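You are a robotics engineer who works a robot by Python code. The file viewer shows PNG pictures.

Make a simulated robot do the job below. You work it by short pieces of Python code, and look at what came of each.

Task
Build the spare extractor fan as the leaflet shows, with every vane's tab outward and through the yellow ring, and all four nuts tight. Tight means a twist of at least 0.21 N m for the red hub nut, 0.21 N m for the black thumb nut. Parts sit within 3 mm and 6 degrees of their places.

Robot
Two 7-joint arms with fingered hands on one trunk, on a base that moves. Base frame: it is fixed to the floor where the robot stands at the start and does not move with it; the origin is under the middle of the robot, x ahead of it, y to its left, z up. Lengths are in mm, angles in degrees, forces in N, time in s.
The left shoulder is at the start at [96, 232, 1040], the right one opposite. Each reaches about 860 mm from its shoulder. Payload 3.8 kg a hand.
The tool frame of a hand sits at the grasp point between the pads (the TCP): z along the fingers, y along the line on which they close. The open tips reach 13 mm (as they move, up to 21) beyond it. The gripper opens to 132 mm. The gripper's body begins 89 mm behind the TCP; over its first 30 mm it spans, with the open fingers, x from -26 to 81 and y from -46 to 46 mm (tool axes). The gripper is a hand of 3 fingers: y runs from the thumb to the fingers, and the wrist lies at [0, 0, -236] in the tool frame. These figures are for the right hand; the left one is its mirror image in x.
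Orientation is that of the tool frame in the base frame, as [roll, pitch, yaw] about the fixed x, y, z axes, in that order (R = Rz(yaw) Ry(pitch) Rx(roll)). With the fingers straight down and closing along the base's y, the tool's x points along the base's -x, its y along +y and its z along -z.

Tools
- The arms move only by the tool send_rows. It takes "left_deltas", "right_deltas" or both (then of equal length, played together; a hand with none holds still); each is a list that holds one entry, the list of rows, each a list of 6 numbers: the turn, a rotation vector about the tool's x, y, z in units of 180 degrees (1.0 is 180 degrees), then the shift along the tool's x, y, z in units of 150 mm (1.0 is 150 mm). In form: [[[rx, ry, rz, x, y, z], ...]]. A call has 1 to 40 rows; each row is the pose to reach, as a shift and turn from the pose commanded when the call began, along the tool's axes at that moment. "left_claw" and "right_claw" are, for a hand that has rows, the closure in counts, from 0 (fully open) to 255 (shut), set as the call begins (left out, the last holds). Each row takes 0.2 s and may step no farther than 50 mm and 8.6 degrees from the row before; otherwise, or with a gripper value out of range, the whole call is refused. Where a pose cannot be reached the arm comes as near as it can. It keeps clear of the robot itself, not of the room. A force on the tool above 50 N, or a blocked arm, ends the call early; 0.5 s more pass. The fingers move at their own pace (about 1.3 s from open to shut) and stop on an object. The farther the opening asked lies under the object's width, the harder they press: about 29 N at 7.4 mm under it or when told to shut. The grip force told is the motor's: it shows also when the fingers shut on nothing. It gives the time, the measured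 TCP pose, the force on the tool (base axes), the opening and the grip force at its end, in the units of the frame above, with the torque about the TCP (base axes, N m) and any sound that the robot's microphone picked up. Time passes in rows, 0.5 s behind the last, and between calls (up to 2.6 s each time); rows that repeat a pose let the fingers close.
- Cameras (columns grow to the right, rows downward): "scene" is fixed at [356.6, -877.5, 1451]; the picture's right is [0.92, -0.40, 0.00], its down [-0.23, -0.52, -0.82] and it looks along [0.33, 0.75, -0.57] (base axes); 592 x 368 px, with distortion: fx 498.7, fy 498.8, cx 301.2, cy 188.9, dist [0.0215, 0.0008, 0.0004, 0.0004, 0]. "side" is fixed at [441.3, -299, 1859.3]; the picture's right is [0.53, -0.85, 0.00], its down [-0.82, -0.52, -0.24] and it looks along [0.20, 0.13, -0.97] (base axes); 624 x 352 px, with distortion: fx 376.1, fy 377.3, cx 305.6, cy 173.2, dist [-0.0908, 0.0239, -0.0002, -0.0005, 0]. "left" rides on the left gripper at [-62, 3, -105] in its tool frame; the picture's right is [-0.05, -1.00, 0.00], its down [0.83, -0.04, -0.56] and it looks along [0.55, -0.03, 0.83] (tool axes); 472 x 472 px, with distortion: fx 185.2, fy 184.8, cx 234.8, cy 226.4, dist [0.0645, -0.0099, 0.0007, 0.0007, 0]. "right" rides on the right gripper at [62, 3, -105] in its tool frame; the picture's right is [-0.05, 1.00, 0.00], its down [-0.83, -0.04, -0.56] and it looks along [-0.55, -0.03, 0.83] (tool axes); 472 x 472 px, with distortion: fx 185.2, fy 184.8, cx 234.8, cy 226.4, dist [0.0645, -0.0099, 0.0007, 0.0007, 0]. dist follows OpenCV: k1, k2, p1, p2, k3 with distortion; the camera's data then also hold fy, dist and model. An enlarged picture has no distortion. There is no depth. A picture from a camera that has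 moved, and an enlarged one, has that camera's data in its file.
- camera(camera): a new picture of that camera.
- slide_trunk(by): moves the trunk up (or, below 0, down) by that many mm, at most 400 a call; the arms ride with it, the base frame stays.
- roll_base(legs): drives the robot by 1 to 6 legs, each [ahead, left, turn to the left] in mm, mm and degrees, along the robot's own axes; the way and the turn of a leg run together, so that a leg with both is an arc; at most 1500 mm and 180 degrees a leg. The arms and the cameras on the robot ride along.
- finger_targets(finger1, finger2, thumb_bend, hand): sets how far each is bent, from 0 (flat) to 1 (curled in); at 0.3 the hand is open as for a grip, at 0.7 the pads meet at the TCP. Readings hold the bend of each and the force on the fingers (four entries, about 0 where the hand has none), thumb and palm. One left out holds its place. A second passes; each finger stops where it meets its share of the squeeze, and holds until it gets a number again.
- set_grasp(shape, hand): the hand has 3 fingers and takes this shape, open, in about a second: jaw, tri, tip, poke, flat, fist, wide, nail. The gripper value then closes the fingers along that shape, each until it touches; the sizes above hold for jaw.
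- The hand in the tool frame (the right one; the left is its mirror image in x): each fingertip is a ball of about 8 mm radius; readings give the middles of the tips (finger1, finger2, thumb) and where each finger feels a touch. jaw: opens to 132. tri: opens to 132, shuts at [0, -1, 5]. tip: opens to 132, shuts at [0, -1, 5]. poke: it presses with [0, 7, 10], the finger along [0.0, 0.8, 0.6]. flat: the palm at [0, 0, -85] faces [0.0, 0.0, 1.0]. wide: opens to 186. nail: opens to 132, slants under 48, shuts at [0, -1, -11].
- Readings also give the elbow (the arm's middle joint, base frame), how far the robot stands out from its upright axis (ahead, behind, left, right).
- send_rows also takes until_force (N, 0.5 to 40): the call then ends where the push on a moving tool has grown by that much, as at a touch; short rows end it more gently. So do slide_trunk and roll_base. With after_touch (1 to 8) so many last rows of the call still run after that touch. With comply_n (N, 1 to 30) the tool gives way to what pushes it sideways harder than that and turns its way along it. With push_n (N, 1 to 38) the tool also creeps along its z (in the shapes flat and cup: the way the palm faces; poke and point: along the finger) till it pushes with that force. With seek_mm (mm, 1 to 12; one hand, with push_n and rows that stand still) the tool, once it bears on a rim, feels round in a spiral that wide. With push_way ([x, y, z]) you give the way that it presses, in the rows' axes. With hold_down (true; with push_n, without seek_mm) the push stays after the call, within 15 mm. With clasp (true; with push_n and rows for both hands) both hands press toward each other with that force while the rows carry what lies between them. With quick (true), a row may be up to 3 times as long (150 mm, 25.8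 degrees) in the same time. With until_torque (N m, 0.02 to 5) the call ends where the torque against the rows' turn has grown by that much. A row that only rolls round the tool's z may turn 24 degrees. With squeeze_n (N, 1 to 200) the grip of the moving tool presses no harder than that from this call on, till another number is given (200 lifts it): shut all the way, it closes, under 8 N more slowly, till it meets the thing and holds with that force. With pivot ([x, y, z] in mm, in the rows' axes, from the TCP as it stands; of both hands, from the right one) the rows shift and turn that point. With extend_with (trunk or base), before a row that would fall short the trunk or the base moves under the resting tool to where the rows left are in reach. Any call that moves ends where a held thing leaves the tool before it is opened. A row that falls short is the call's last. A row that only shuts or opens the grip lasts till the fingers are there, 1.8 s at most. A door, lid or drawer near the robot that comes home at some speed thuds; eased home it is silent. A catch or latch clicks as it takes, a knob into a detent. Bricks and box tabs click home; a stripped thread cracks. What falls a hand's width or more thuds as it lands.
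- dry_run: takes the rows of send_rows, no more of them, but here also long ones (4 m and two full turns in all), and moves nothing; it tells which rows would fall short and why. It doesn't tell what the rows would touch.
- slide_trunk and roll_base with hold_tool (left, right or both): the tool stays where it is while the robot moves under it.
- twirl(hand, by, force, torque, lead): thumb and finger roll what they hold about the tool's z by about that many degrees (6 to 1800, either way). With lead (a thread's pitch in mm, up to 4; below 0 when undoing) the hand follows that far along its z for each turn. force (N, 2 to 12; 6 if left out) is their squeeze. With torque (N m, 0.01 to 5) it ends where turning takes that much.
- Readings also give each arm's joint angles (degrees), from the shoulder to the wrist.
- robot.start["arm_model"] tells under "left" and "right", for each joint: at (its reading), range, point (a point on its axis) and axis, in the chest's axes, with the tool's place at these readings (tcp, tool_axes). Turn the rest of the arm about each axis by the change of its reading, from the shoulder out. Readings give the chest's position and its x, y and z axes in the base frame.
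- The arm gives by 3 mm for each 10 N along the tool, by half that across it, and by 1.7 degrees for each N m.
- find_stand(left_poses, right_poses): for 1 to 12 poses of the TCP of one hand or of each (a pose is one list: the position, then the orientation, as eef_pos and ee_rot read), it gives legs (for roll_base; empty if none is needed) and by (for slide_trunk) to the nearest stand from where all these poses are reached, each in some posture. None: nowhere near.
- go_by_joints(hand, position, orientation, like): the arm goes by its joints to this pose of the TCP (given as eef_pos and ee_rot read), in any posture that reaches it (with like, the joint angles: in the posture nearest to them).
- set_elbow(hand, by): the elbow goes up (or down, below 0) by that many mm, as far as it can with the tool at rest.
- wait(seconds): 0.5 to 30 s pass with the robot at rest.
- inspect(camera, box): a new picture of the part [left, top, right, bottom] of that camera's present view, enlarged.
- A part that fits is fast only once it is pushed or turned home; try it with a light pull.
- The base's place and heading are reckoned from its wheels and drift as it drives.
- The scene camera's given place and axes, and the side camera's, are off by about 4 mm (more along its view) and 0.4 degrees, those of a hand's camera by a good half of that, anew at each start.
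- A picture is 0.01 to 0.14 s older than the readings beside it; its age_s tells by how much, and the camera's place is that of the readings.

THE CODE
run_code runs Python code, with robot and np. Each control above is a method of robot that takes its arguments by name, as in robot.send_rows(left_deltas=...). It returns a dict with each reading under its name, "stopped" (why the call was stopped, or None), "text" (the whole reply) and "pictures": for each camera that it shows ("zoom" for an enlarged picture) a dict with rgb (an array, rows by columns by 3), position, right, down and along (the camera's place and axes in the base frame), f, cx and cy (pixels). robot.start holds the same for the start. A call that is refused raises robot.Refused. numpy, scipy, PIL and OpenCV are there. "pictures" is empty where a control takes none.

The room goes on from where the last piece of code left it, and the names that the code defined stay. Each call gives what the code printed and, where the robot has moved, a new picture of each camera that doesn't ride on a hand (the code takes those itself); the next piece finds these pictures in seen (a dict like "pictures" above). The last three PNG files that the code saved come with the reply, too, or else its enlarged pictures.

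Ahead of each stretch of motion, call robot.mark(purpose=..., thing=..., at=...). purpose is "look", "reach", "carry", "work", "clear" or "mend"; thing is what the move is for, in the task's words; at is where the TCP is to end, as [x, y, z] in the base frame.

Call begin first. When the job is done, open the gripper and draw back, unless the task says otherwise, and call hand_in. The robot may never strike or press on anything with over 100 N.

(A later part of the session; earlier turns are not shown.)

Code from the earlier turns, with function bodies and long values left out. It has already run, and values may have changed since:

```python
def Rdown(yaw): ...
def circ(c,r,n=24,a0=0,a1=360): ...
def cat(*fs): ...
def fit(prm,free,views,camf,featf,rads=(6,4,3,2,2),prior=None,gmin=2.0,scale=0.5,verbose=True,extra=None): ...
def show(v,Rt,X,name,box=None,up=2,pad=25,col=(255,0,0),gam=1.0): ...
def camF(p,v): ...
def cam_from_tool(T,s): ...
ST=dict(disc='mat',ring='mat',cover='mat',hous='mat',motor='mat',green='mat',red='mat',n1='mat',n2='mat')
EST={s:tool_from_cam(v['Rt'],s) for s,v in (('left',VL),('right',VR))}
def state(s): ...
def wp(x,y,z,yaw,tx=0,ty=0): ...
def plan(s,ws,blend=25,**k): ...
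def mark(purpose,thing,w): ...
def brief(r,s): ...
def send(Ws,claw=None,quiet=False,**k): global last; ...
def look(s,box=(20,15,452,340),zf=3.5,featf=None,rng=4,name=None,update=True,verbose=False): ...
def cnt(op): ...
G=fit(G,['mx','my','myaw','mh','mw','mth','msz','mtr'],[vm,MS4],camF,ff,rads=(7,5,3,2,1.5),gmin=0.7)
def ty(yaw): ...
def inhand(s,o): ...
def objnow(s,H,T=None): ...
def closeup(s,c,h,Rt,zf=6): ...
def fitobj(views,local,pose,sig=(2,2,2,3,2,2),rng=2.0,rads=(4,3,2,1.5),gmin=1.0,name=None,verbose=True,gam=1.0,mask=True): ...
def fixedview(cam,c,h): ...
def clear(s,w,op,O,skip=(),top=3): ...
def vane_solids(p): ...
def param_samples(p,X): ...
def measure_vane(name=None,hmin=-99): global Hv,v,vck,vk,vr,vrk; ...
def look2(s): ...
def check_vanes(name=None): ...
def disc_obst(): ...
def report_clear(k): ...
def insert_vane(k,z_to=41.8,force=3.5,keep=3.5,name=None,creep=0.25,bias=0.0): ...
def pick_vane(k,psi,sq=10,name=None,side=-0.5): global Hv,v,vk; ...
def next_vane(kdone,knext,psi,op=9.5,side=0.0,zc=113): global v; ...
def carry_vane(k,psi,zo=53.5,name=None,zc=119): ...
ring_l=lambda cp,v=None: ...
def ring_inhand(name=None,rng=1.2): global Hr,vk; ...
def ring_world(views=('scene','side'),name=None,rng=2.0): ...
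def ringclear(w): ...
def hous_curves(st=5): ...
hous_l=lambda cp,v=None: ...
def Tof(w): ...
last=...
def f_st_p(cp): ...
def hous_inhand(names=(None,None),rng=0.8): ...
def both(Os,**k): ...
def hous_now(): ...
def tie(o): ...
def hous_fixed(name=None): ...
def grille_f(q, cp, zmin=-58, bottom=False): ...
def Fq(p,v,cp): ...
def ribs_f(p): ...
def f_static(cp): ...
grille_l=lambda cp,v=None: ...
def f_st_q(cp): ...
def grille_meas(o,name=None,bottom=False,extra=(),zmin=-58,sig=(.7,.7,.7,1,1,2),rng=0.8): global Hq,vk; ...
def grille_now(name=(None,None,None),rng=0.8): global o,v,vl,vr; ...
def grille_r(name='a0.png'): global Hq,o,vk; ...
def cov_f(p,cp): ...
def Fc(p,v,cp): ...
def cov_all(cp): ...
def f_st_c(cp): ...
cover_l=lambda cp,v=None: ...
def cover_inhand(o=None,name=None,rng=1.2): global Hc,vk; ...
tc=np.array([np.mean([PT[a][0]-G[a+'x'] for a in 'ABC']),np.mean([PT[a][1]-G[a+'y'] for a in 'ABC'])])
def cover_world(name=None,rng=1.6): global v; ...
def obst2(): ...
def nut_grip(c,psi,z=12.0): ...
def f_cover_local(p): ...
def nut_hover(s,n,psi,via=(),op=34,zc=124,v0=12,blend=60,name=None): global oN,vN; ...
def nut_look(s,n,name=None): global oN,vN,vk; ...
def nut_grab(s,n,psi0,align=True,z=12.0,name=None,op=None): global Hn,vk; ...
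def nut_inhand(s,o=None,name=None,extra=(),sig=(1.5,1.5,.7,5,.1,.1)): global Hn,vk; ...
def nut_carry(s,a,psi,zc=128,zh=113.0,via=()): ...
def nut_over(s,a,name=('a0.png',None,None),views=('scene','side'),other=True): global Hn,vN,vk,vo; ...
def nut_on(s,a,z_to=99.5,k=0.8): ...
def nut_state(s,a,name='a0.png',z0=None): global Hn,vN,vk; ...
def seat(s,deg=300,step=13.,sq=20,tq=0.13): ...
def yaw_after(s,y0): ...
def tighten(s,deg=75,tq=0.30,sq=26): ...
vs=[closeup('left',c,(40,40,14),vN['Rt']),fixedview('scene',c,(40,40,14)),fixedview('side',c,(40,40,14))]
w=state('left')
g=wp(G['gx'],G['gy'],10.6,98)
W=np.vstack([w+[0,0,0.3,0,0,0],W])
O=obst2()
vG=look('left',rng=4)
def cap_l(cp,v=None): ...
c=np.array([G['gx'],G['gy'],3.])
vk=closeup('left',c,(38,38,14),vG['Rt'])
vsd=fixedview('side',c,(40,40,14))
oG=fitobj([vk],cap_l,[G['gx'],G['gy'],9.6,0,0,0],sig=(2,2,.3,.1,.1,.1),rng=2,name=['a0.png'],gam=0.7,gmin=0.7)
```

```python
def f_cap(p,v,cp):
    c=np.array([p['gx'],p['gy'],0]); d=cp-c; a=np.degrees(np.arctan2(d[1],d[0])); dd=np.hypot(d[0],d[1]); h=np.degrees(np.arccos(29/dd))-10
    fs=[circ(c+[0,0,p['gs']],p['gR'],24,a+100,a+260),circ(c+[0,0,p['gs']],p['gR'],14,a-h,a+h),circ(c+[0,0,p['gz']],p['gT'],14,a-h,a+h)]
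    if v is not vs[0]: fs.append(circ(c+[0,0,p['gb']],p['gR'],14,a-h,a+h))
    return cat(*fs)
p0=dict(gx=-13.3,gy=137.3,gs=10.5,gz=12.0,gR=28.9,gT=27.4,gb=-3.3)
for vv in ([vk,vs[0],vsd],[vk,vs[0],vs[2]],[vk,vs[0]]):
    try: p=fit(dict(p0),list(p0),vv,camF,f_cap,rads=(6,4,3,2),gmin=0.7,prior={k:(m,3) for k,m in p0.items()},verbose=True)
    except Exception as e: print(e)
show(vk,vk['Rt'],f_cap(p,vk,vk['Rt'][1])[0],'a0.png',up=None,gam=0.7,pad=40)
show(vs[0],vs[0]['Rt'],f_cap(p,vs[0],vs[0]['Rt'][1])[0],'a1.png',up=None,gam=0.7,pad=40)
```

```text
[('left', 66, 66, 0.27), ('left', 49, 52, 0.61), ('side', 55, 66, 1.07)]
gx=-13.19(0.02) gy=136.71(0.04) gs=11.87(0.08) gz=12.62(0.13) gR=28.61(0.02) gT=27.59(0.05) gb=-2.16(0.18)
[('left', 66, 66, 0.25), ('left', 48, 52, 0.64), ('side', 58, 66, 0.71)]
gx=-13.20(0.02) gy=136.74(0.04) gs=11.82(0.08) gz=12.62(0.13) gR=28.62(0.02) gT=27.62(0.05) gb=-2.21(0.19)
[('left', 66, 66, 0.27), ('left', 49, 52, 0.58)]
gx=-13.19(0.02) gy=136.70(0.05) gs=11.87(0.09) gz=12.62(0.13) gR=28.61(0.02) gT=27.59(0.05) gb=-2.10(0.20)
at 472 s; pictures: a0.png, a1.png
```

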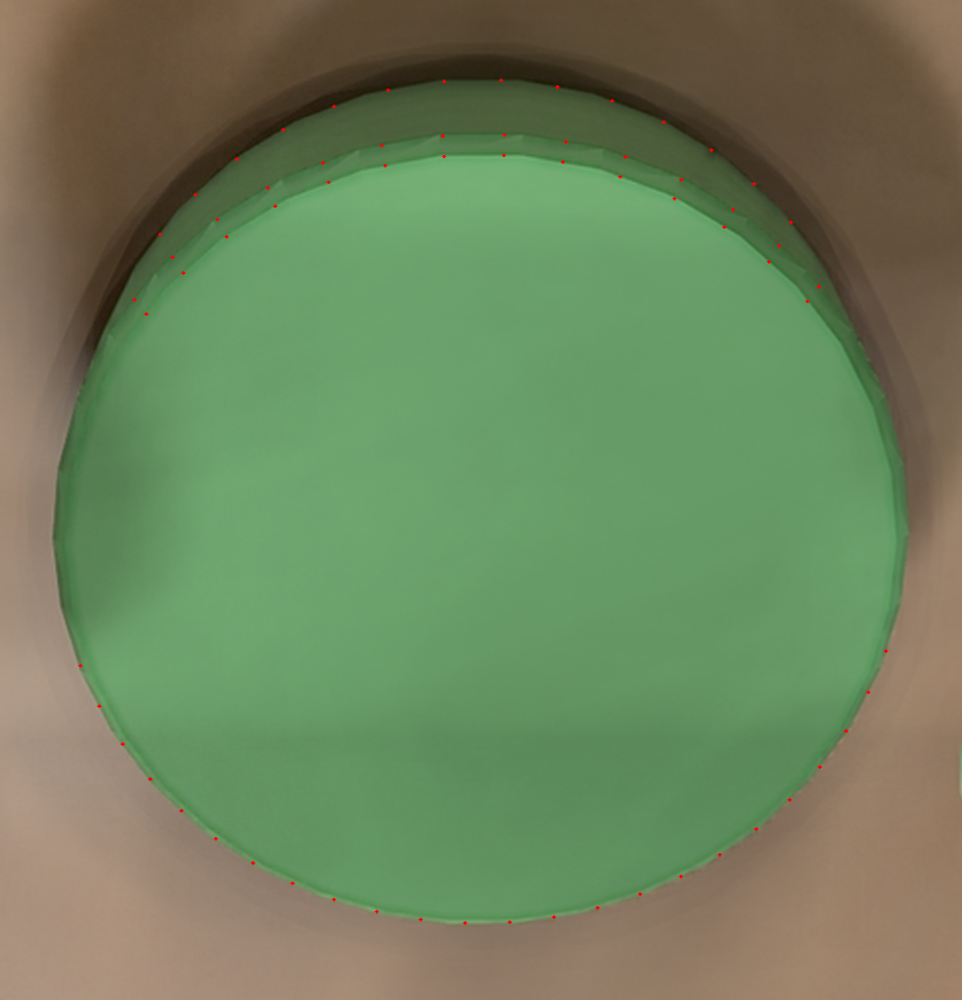

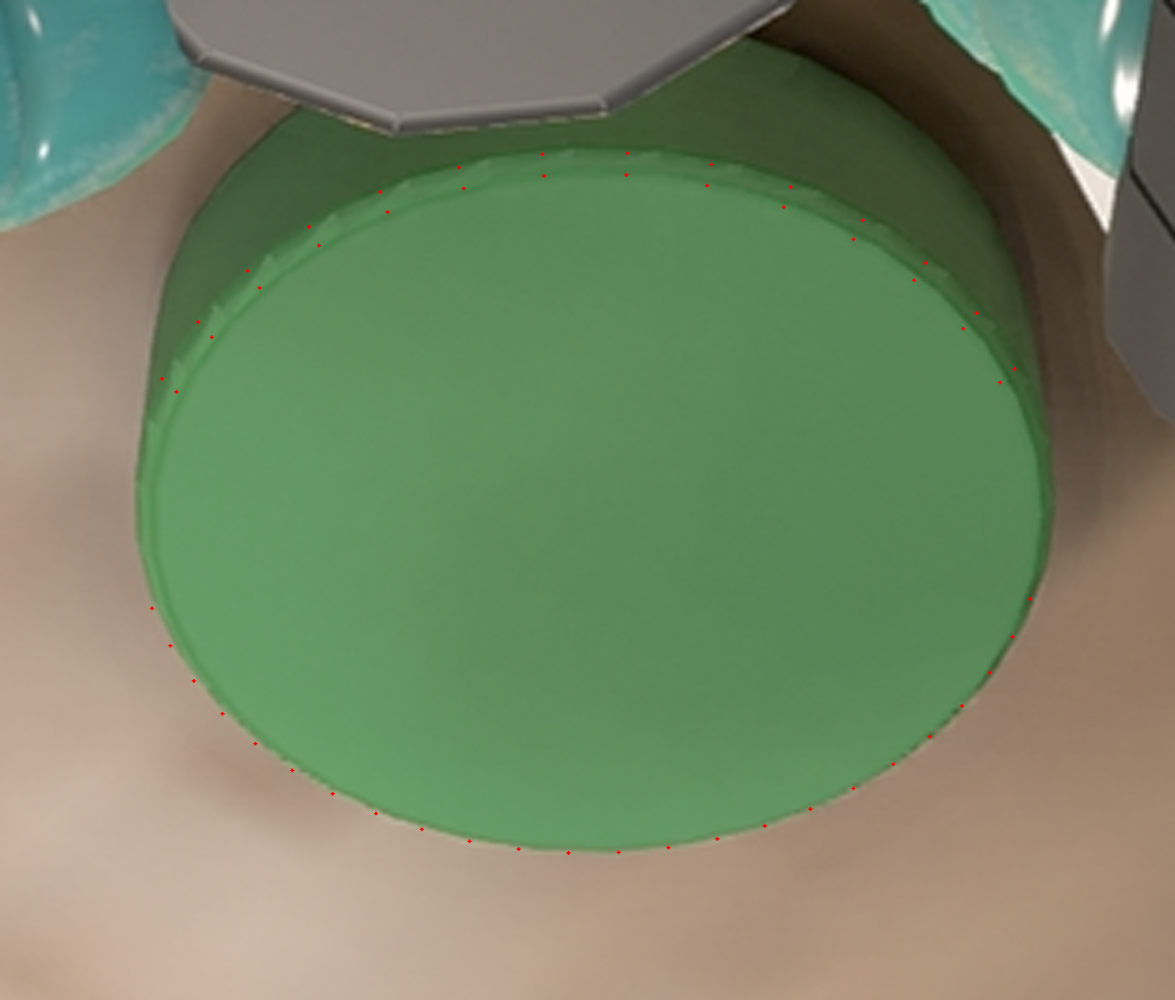

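```python
p0=dict(gx=-13.3,gy=138,gs=9.4,gz=10.2,gR=29.1,gT=28.1,gb=-4.8)
pr={k:(m,3) for k,m in p0.items()}; pr['gb']=(-4.8,0.02)
p=fit(dict(p0),list(p0),[vk],camF,f_cap,rads=(8,6,4,3,2),gmin=0.7,prior=pr,verbose=True)
for v in (vs[2],vs[0]):
    pr2={k:(m,3 if k in('gx','gy','gR','gT') else 0.02) for k,m in p.items()}
    fit(dict(p),list(p0),[v],camF,f_cap,rads=(8,6,4,3,2),gmin=0.7,prior=pr2,verbose=True)
print({k:round(G[k],2) for k in G if k[0]=='c'})
```

```text
[('left', 66, 66, 0.24)]
gx=-13.38(0.02) gy=137.78(0.06) gs=9.56(0.14) gz=10.42(0.38) gR=29.10(0.04) gT=28.11(0.08) gb=-4.80(0.01)
[('side', 65, 66, 0.15)]
gx=-13.72(0.06) gy=138.39(0.05) gs=9.56(0.01) gz=10.42(0.01) gR=28.83(0.04) gT=27.99(0.09) gb=-4.80(0.01)
[('left', 50, 52, 0.17)]
gx=-14.76(0.04) gy=137.88(0.04) gs=9.56(0.01) gz=10.42(0.01) gR=28.89(0.03) gT=29.50(0.06) gb=-4.80(0.01)
{'chr': 4.8, 'cch': 6.8, 'cco': 32.9, 'cci': 29.8, 'cou': 88.29, 'cov': -84.14, 'cyaw': np.float64(0.07), 'cx': np.float64(0.04), 'cy': np.float64(-1.25), 'cz': np.float64(82.47), 'cop': 25.57, 'cbw': 2.07, 'cbz': 0.12, 'cth': 4.09, 'cov2': -26.94}
at 472 s; pictures: none, as the robot has not moved
```

```python
s='left'; G.update(gx=-13.4,gy=137.8,gz=10.3,gR=29.0)
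w=state(s); g=wp(G['gx'],G['gy'],11.2,97.5); g[:3]-=0.7*ty(97.5); g[:2]=w[:2]+(g[:2]-w[:2])*0.85
W=np.array([np.r_[(w+(g-w)*min(1,1.5*x))[:2],(w+(g-w)*x)[2],(w+(g-w)*min(1,1.3*x))[3:]] for x in (.1,.35,.68,.92,1)])
send({s:W},claw={s:cnt(69)},quiet=True); brief(last,s)
send({s:np.array([state(s)]*2)},claw={s:255},squeeze_n=14); ST['green']='hand'
def cap_l(cp,v=None):
    a=np.degrees(np.arctan2(cp[1],cp[0])); d=np.hypot(cp[0],cp[1]); R=29.05
    fs=[circ([0,0,-0.8],R,28,a+100,a+260)]
    if d>R+3:
        h=np.degrees(np.arccos(R/d))-8; fs+= [circ([0,0,-15.15],R,16,a-h,a+h),circ([0,0,-0.8],R,12,a-h,a+h)]
    return cat(*fs)
vk=closeup(s,np.array([G['gx'],G['gy'],3.]),(42,42,14),cam_from_tool(EST[s],s))
oG=fitobj([vk],cap_l,[G['gx'],G['gy'],10.3,0,0,0],sig=(2,2,1.5,.1,.1,.1),rng=2,name=['a0.png'],gam=0.7,gmin=0.7); Hg=inhand(s,oG); print(oG,Hg[1])
```

```text
[473.2] left read [-14.32 140.72  10.05] yaw 97.3 F [0.05 0.19 0.1 ] T [ 0.    0.01 -0.05] open 68.2 grip 0.0 ff [0.1, 0.0, 0.0, 0.1, 0.0, 0.0] q [114.8, 71.1, -67.5, 131.8, -79.2, 90.9, -85.3] tips [[-11.8, 41.8, 6.6], [12.0, 42.6, 5.1], [-0.3, -43.0, 4.0]] trunk 160.0 stopped None
   >> left joints allow a turn about the tool's z of: [90.0, -260.0]
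[474.8] left read [-14.22 140.7   10.25] yaw 97.3 F [-0.51 -0.38  0.  ] T [ 0.01  0.02 -0.04] open 50.8 grip 13.7 ff [7.0, 6.4, 0.0, 0.0, 13.1, 0.1] q [114.8, 71.1, -67.5, 131.8, -79.2, 90.8, -85.3] tips [[-12.7, 33.6, 4.4], [11.6, 33.1, 4.3], [-0.3, -33.3, 4.5]] trunk 160.0 stopped None
   >> left joints allow a turn about the tool's z of: [90.0, -260.0]
[('left', 50, 52, 0.49)]
ox=-13.22(0.03) oy=136.95(0.03) oz=10.93(0.06) oyaw=-0.00(0.10) otx=0.11(0.08) oty=0.14(0.09)
[-13.22 136.95  10.93  -0.     0.11   0.14] [-0.92  0.42  0.27]
at 475 s; pictures: scene, side, a0.png
```

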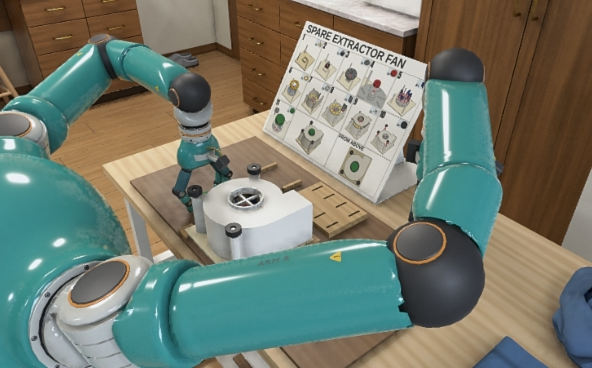

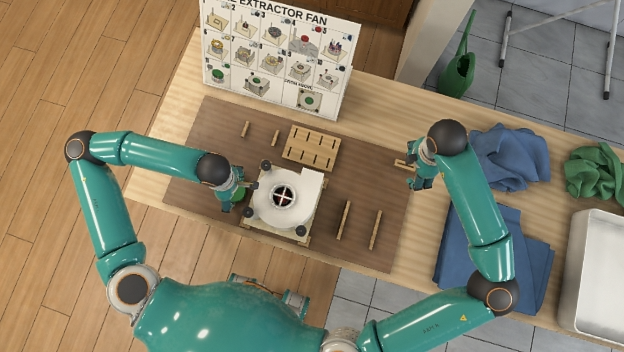

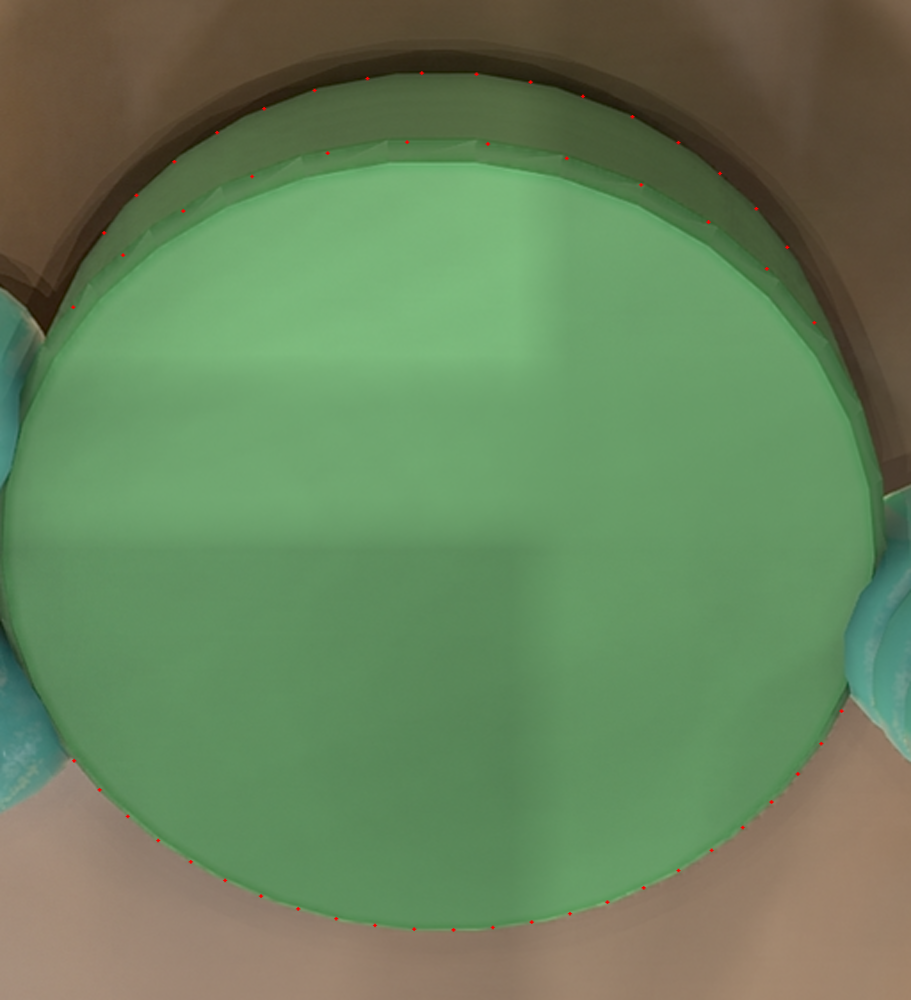

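```python
w0=state(s); cc=np.array([G['cx'],G['cy']]); psi=97.5
wt=wp(cc[0],cc[1],0,psi); wt[:3]=np.r_[cc,110.5]-Rdown(psi)@Hg[1]
mark('carry','green cap',wt-[0,0,11,0,0,0])
W=plan(s,[w0+[0,0,14,0,0,0],np.r_[w0[:2],128,w0[3],0,0],np.r_[wt[:2],126,wt[3:]],wt],blend=[1,22,13],v0=4,v1=3,acc=9)
O=obst2(); P=np.concatenate([O[k] for k in O if k!='rack'])
def capclear(w):
    d=P-w[:3]; r=np.hypot(d[:,0],d[:,1])-29; z=np.maximum(d[:,2],-16-d[:,2]); return round(float(np.min(np.hypot(np.maximum(r,0),np.maximum(z,0)))))
print(np.round(W[:,:3])); print([capclear(w) for w in W],min(clear(s,w,52,O,top=1)+[(99,)] for w in W))
assert min(capclear(w) for w in W[:-3])>=10
send({s:W})
vG=look(s,rng=4,name='a1.png')
o=objnow(s,Hg); o[4:]=0; c=o[:3]-[0,0,13]
vk=closeup(s,c,(42,42,18),vG['Rt']); vo=look('right',rng=2)
VS=[vk,fixedview('scene',c,(45,45,22)),closeup('right',c,(45,45,22),vo['Rt'])]
oG=fitobj([vk],cap_l,o,sig=(1.5,1.5,1.,.1,.5,.5),rng=1.5,name=['a0.png'],gam=0.7,gmin=0.7); print(oG,inhand(s,oG)[1])
oG2=fitobj(VS[:2],cap_l,o,sig=(1.5,1.5,1.,.1,1,1),rng=1.5,name=[None,'a2.png'],gam=0.7,gmin=0.7); print(oG2,inhand(s,oG2)[1])
```

```text
[[-14. 138.  19.]
 [-14. 138.  36.]
 [-14. 138.  62.]
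 [-14. 138.  95.]
 [-13. 125. 127.]
 [ -9.  88. 127.]
 [ -6.  54. 127.]
 [ -3.  28. 126.]
 [ -1.   8. 126.]
 [ -1.  -0. 117.]
 [ -1.  -0. 111.]]
[35, 35, 35, 35, 36, 22, 21, 21, 20, 12, 5] [(8.6, 'collar', 'fb_tip'), (99,)]
[477.4] left read [ -1.16  -0.42 108.85] yaw 97.3 F [0.32 0.43 0.  ] T [-0.03  0.02  0.01] open 50.3 grip 14.0 ff [7.1, 6.4, 0.0, 0.1, 13.2, 0.0] q [132.7, 46.1, -66.9, 109.4, -69.7, 98.2, -77.3] tips [[-12.7, 33.6, 4.4], [11.6, 33.1, 4.3], [-0.3, -33.3, 4.5]] trunk 160.0 stopped None
   >> left joints allow a turn about the tool's z of: [100.0, -270.0]
left seen [ -1.84  -0.95 109.24  97.55   0.17  -0.14] d_cmd [-1.34 -0.56 -1.52  0.05  0.17 -0.14] d_read [-0.69 -0.53  0.4 ] n=247 inl=0.45 sd=[0.02 0.01 0.01 0.06 0.04 0.04]
right seen [ 150.1  -290.62  136.3   296.73   -0.5     1.2 ] d_cmd [ 0.73 -1.11 -3.58  0.03  0.56  0.3 ] d_read [3.   0.56 1.15] n=142 inl=0.52 sd=[0.09 0.06 0.03 0.41 0.29 0.49]
[('left', 51, 52, 0.28)]
ox=-1.37(0.04) oy=-1.81(0.03) oz=109.15(0.07) oyaw=0.05(0.10) otx=-0.10(0.11) oty=-0.12(0.13)
[ -1.37  -1.81 109.15   0.05  -0.1   -0.12] [-0.92  0.36  0.09]
[('left', 49, 51, 0.45), ('scene', 28, 40, 0.53)]
ox=-1.01(0.03) oy=-1.90(0.03) oz=109.70(0.05) oyaw=0.05(0.10) otx=-0.90(0.07) oty=0.54(0.13)
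[ -1.01  -1.9  109.7    0.05  -0.9    0.54] [-1.05  0.71 -0.46]
at 477 s; pictures: scene, side, a1.png, a0.png, a2.png
```

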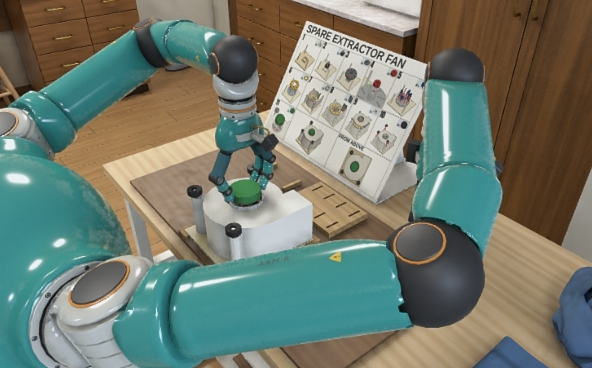

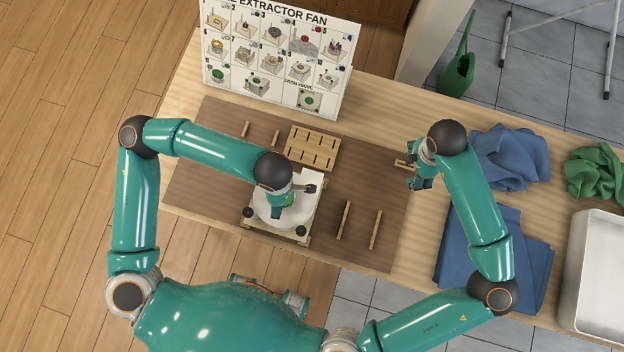

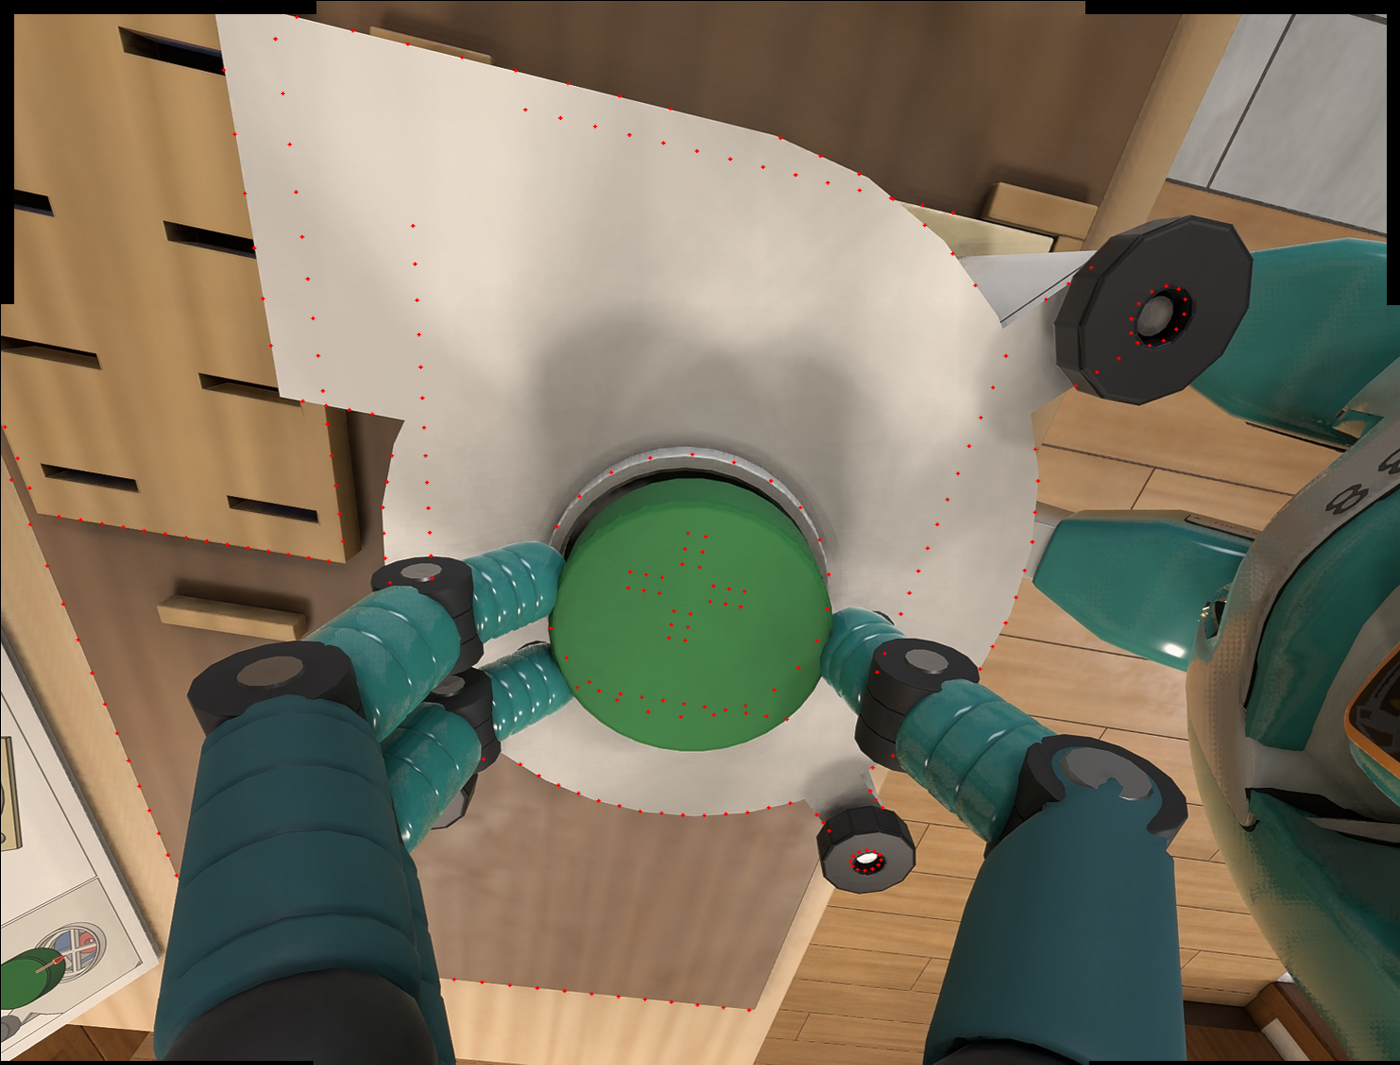

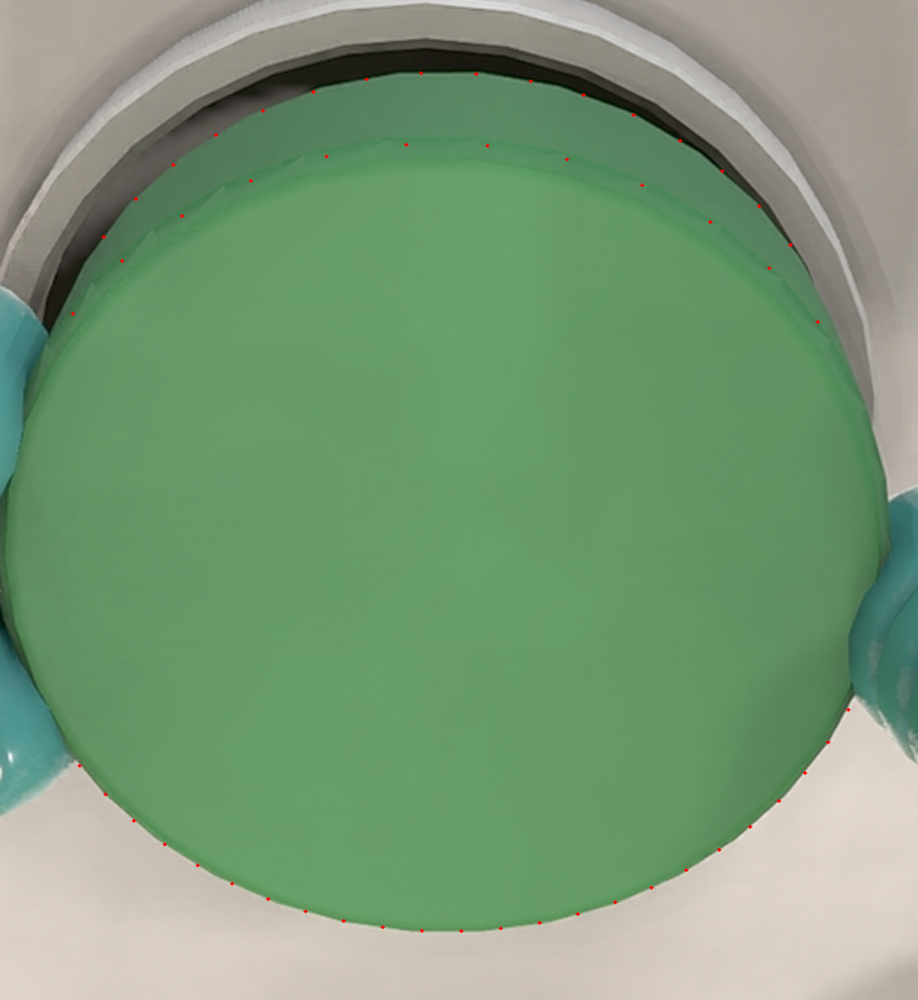

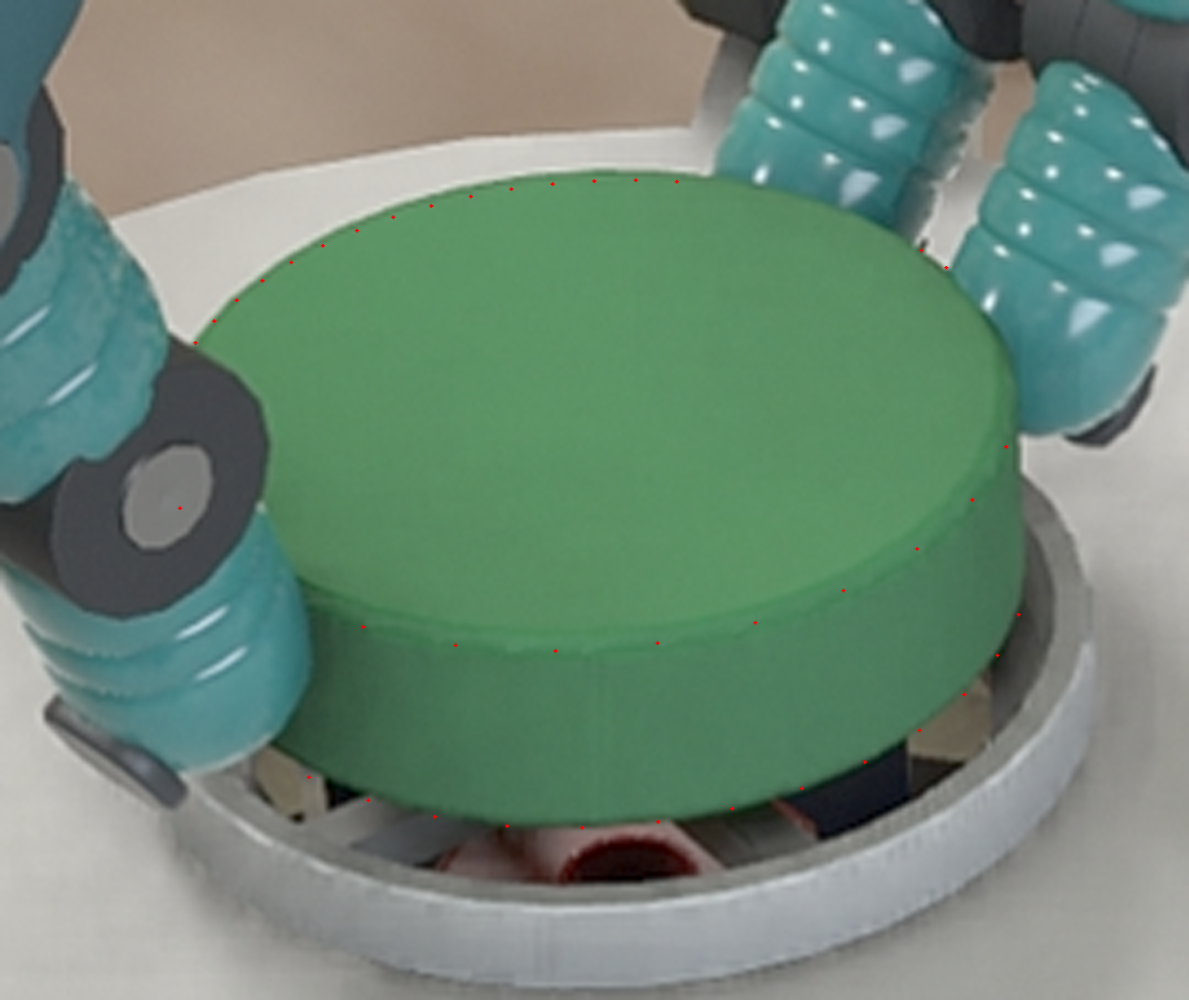

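```python
def col_l(cp,v=None):
    a=np.degrees(np.arctan2(cp[1],cp[0]))
    return cat(circ([0,0,6.8],G['cco'],20,a-52,a+52),circ([0,0,6.8],G['cci']+0.15,20,a-52,a+52))
vk2=closeup(s,np.r_[cc,92],(48,48,18),vG['Rt'])
oc=fitobj([vk2],col_l,[cc[0],cc[1],82.47,0,0,0],sig=(1.5,1.5,.05,.1,.05,.05),rng=1.5,name=['a0.png'],gam=0.9); print(oc)
oG=fitobj([vk2],cap_l,oG,sig=(1.5,1.5,1.,.1,.5,.5),rng=1.0,gam=0.7,gmin=0.7); print(oG, 'offset',oG[:2]-oc[:2])
for v,n in ((VS[1],'a1.png'),(VS[2],'a2.png')):
    a=fitobj([v],col_l,[cc[0],cc[1],82.47,0,0,0],sig=(1.5,1.5,.05,.1,.05,.05),rng=2,verbose=False)
    b=fitobj([v],cap_l,oG,sig=(2,2,.05,.1,.05,.05),rng=2,verbose=False,name=[n],gmin=0.7)
    d=v['Rt'][1][:2]; d=d/np.linalg.norm(d); print('offset',b[:2]-a[:2],'across view',np.array([-d[1],d[0]]),(b[:2]-a[:2])@[-d[1],d[0]],'hand cam says',(oG[:2]-oc[:2])@[-d[1],d[0]])
```

```text
[('left', 32, 40, 0.66)]
ox=0.54(0.03) oy=-1.03(0.02) oz=82.47(0.05) oyaw=0.00(0.10) otx=-0.00(0.05) oty=0.00(0.05)
[ 0.54 -1.03 82.47  0.   -0.    0.  ]
[('left', 51, 52, 0.3)]
ox=-1.39(0.04) oy=-1.81(0.03) oz=109.11(0.07) oyaw=0.05(0.10) otx=-0.05(0.10) oty=-0.19(0.15)
[ -1.39  -1.81 109.11   0.05  -0.05  -0.19] offset [-1.94 -0.78]
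offset [-1.31 -0.15] across view [ 0.86 -0.51] -1.0507720693030533 hand cam says -1.2725157426788845
offset [-4.1  -6.93] across view [0.89 0.45] -6.793629732625308 hand cam says -2.0821048560689435
at 477 s; pictures: a0.png, a1.png, a2.png
```

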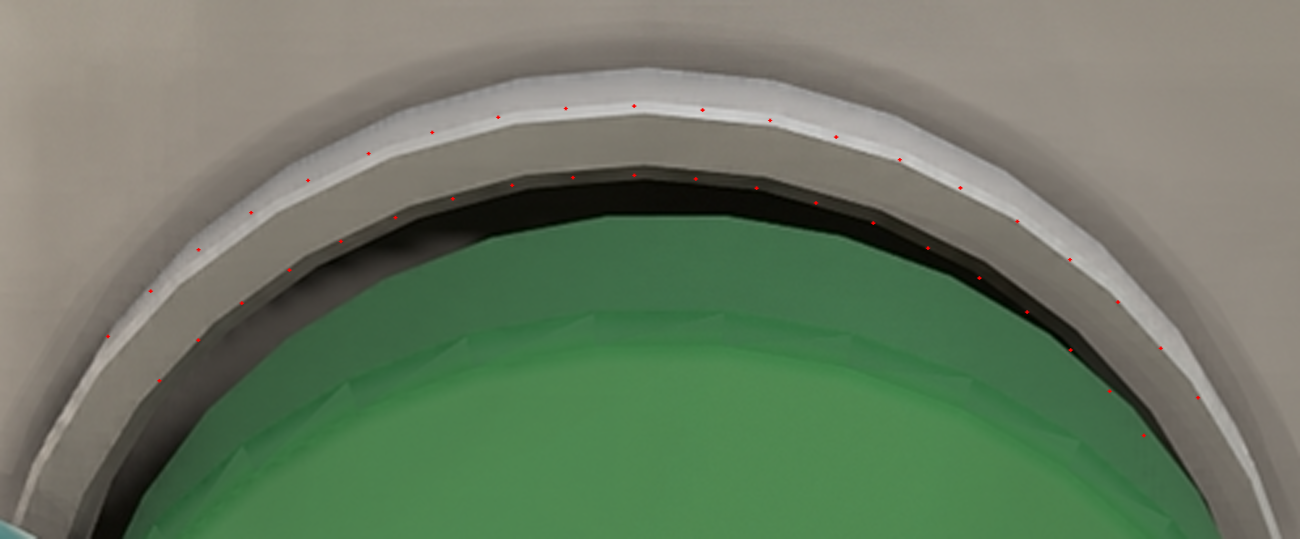

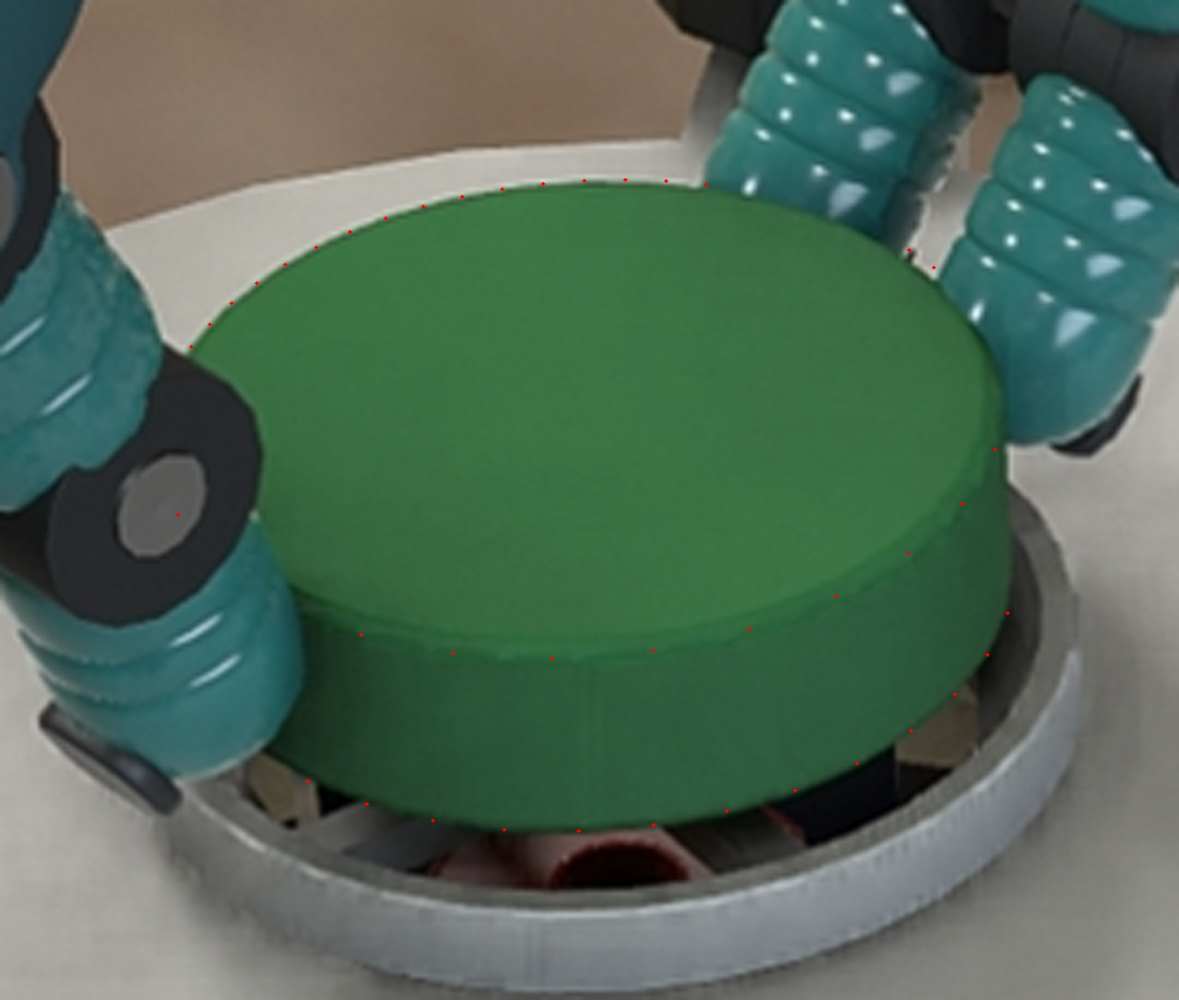

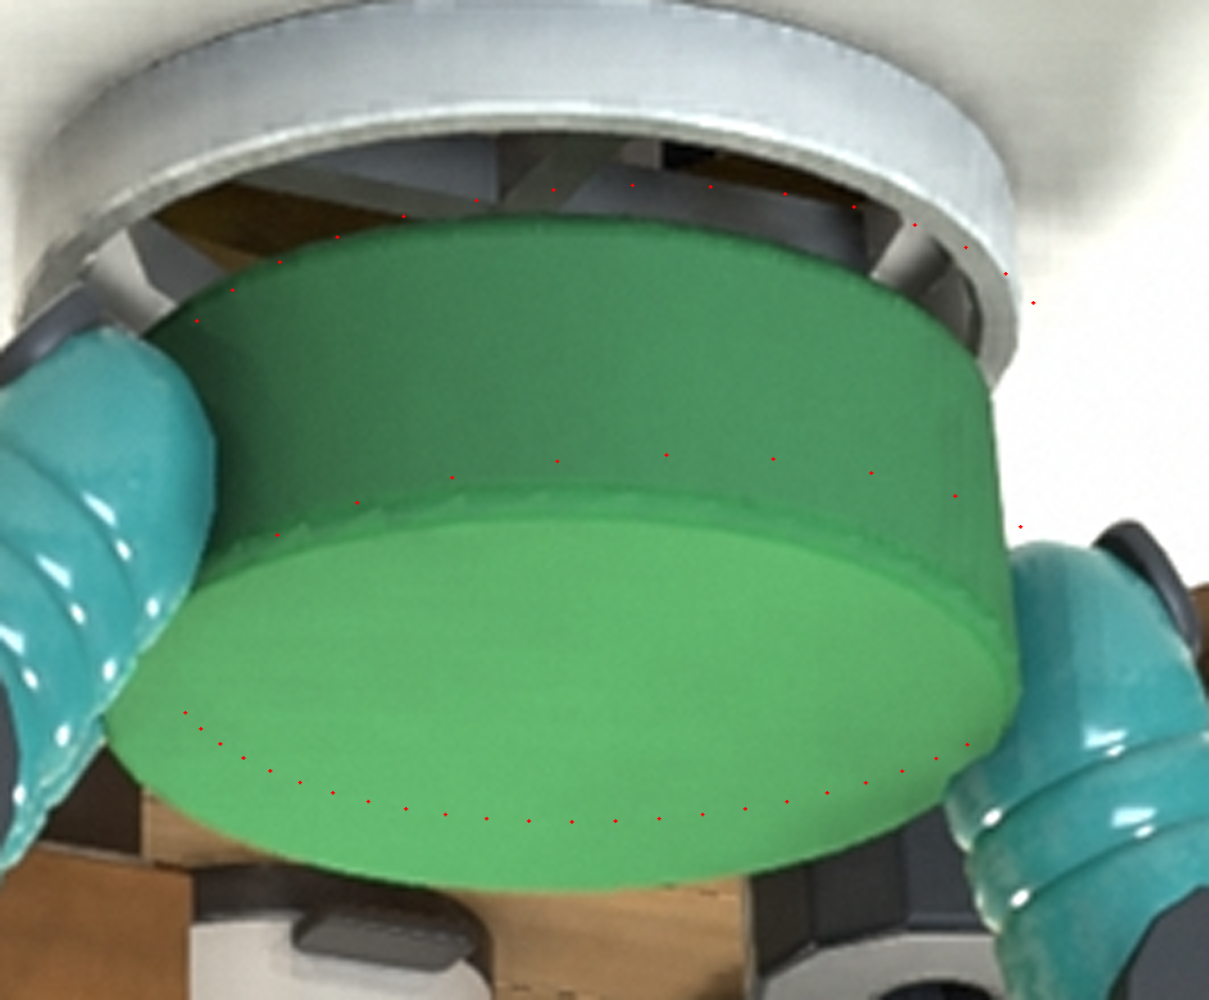

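```python
w=state(s); d=np.array([1.6,0.6])*0.85
dzs=[0.7,1.9,3.3,4.8,6.3,7.8,9.3,10.8]
W=np.array([np.r_[w[:2]+d*min(1,(i+1)/2),w[2]-z,w[3],w[4:]*max(0.3,1-(i+1)/2*0.7)] for i,z in enumerate(dzs)])
send({s:W},until_force=4)
ST['green']='on'
vG=look(s,rng=3); o=objnow(s,Hg); o[4:]=0
vk2=closeup(s,np.r_[cc,92],(48,48,18),vG['Rt'])
def cap_t(cp,v=None):
    a=np.degrees(np.arctan2(cp[1],cp[0])); return cat(circ([0,0,-0.8],29.05,28,a+100,a+260),circ([0,0,-0.8],29.05,16,a-55,a+55))
vsc=fixedview('scene',np.r_[cc,92],(45,45,22))
oG=fitobj([vk2,vsc],cap_t,o,sig=(1.5,1.5,1.5,.1,1.5,1.5),rng=1.5,name=['a0.png','a1.png'],gam=0.7,gmin=0.7); print(oG,inhand(s,oG)[1])
```

```text
[479.4] left read [  0.42   4.03 103.45] yaw 97.6 F [-0.21  4.71  0.2 ] T [-0.1   0.04  0.02] open 43.3 grip 14.0 ff [5.5, 3.6, 0.1, 0.1, 9.8, 0.1] q [132.0, 46.5, -67.2, 110.0, -70.4, 98.0, -77.4] tips [[-12.0, 33.3, 5.0], [11.6, 27.6, 3.8], [0.2, -30.2, 3.7]] trunk 160.0 stopped stopped in row 7 (left hand): the force on the tool changed by as much as was asked; the commanded pose now lies on the row's line, as far along as the tool got
   >> left joints allow a turn about the tool's z of: [100.0, -270.0] | stopped in row 7 (left hand): the force on the tool changed by as much as was asked; the commanded pose now lies on the row's line, as far along as the tool got
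left seen [ -0.62   3.81 103.86  97.58   0.15  -0.17] d_cmd [-1.05 -0.22  0.41 -0.04 -0.15 -0.21] d_read [-1.05 -0.22  0.41] n=214 inl=0.45 sd=[0.01 0.01 0.02 0.05 0.04 0.04]
[('left', 31, 34, 0.28), ('scene', 23, 28, 0.46)]
ox=-0.12(0.03) oy=-2.62(0.04) oz=101.96(0.08) oyaw=0.08(0.10) otx=5.90(0.12) oty=-0.53(0.16)
[ -0.12  -2.62 101.96   0.08   5.9   -0.53] [-6.44 -0.35  1.88]
at 480 s; pictures: scene, side, a0.png, a1.png
```

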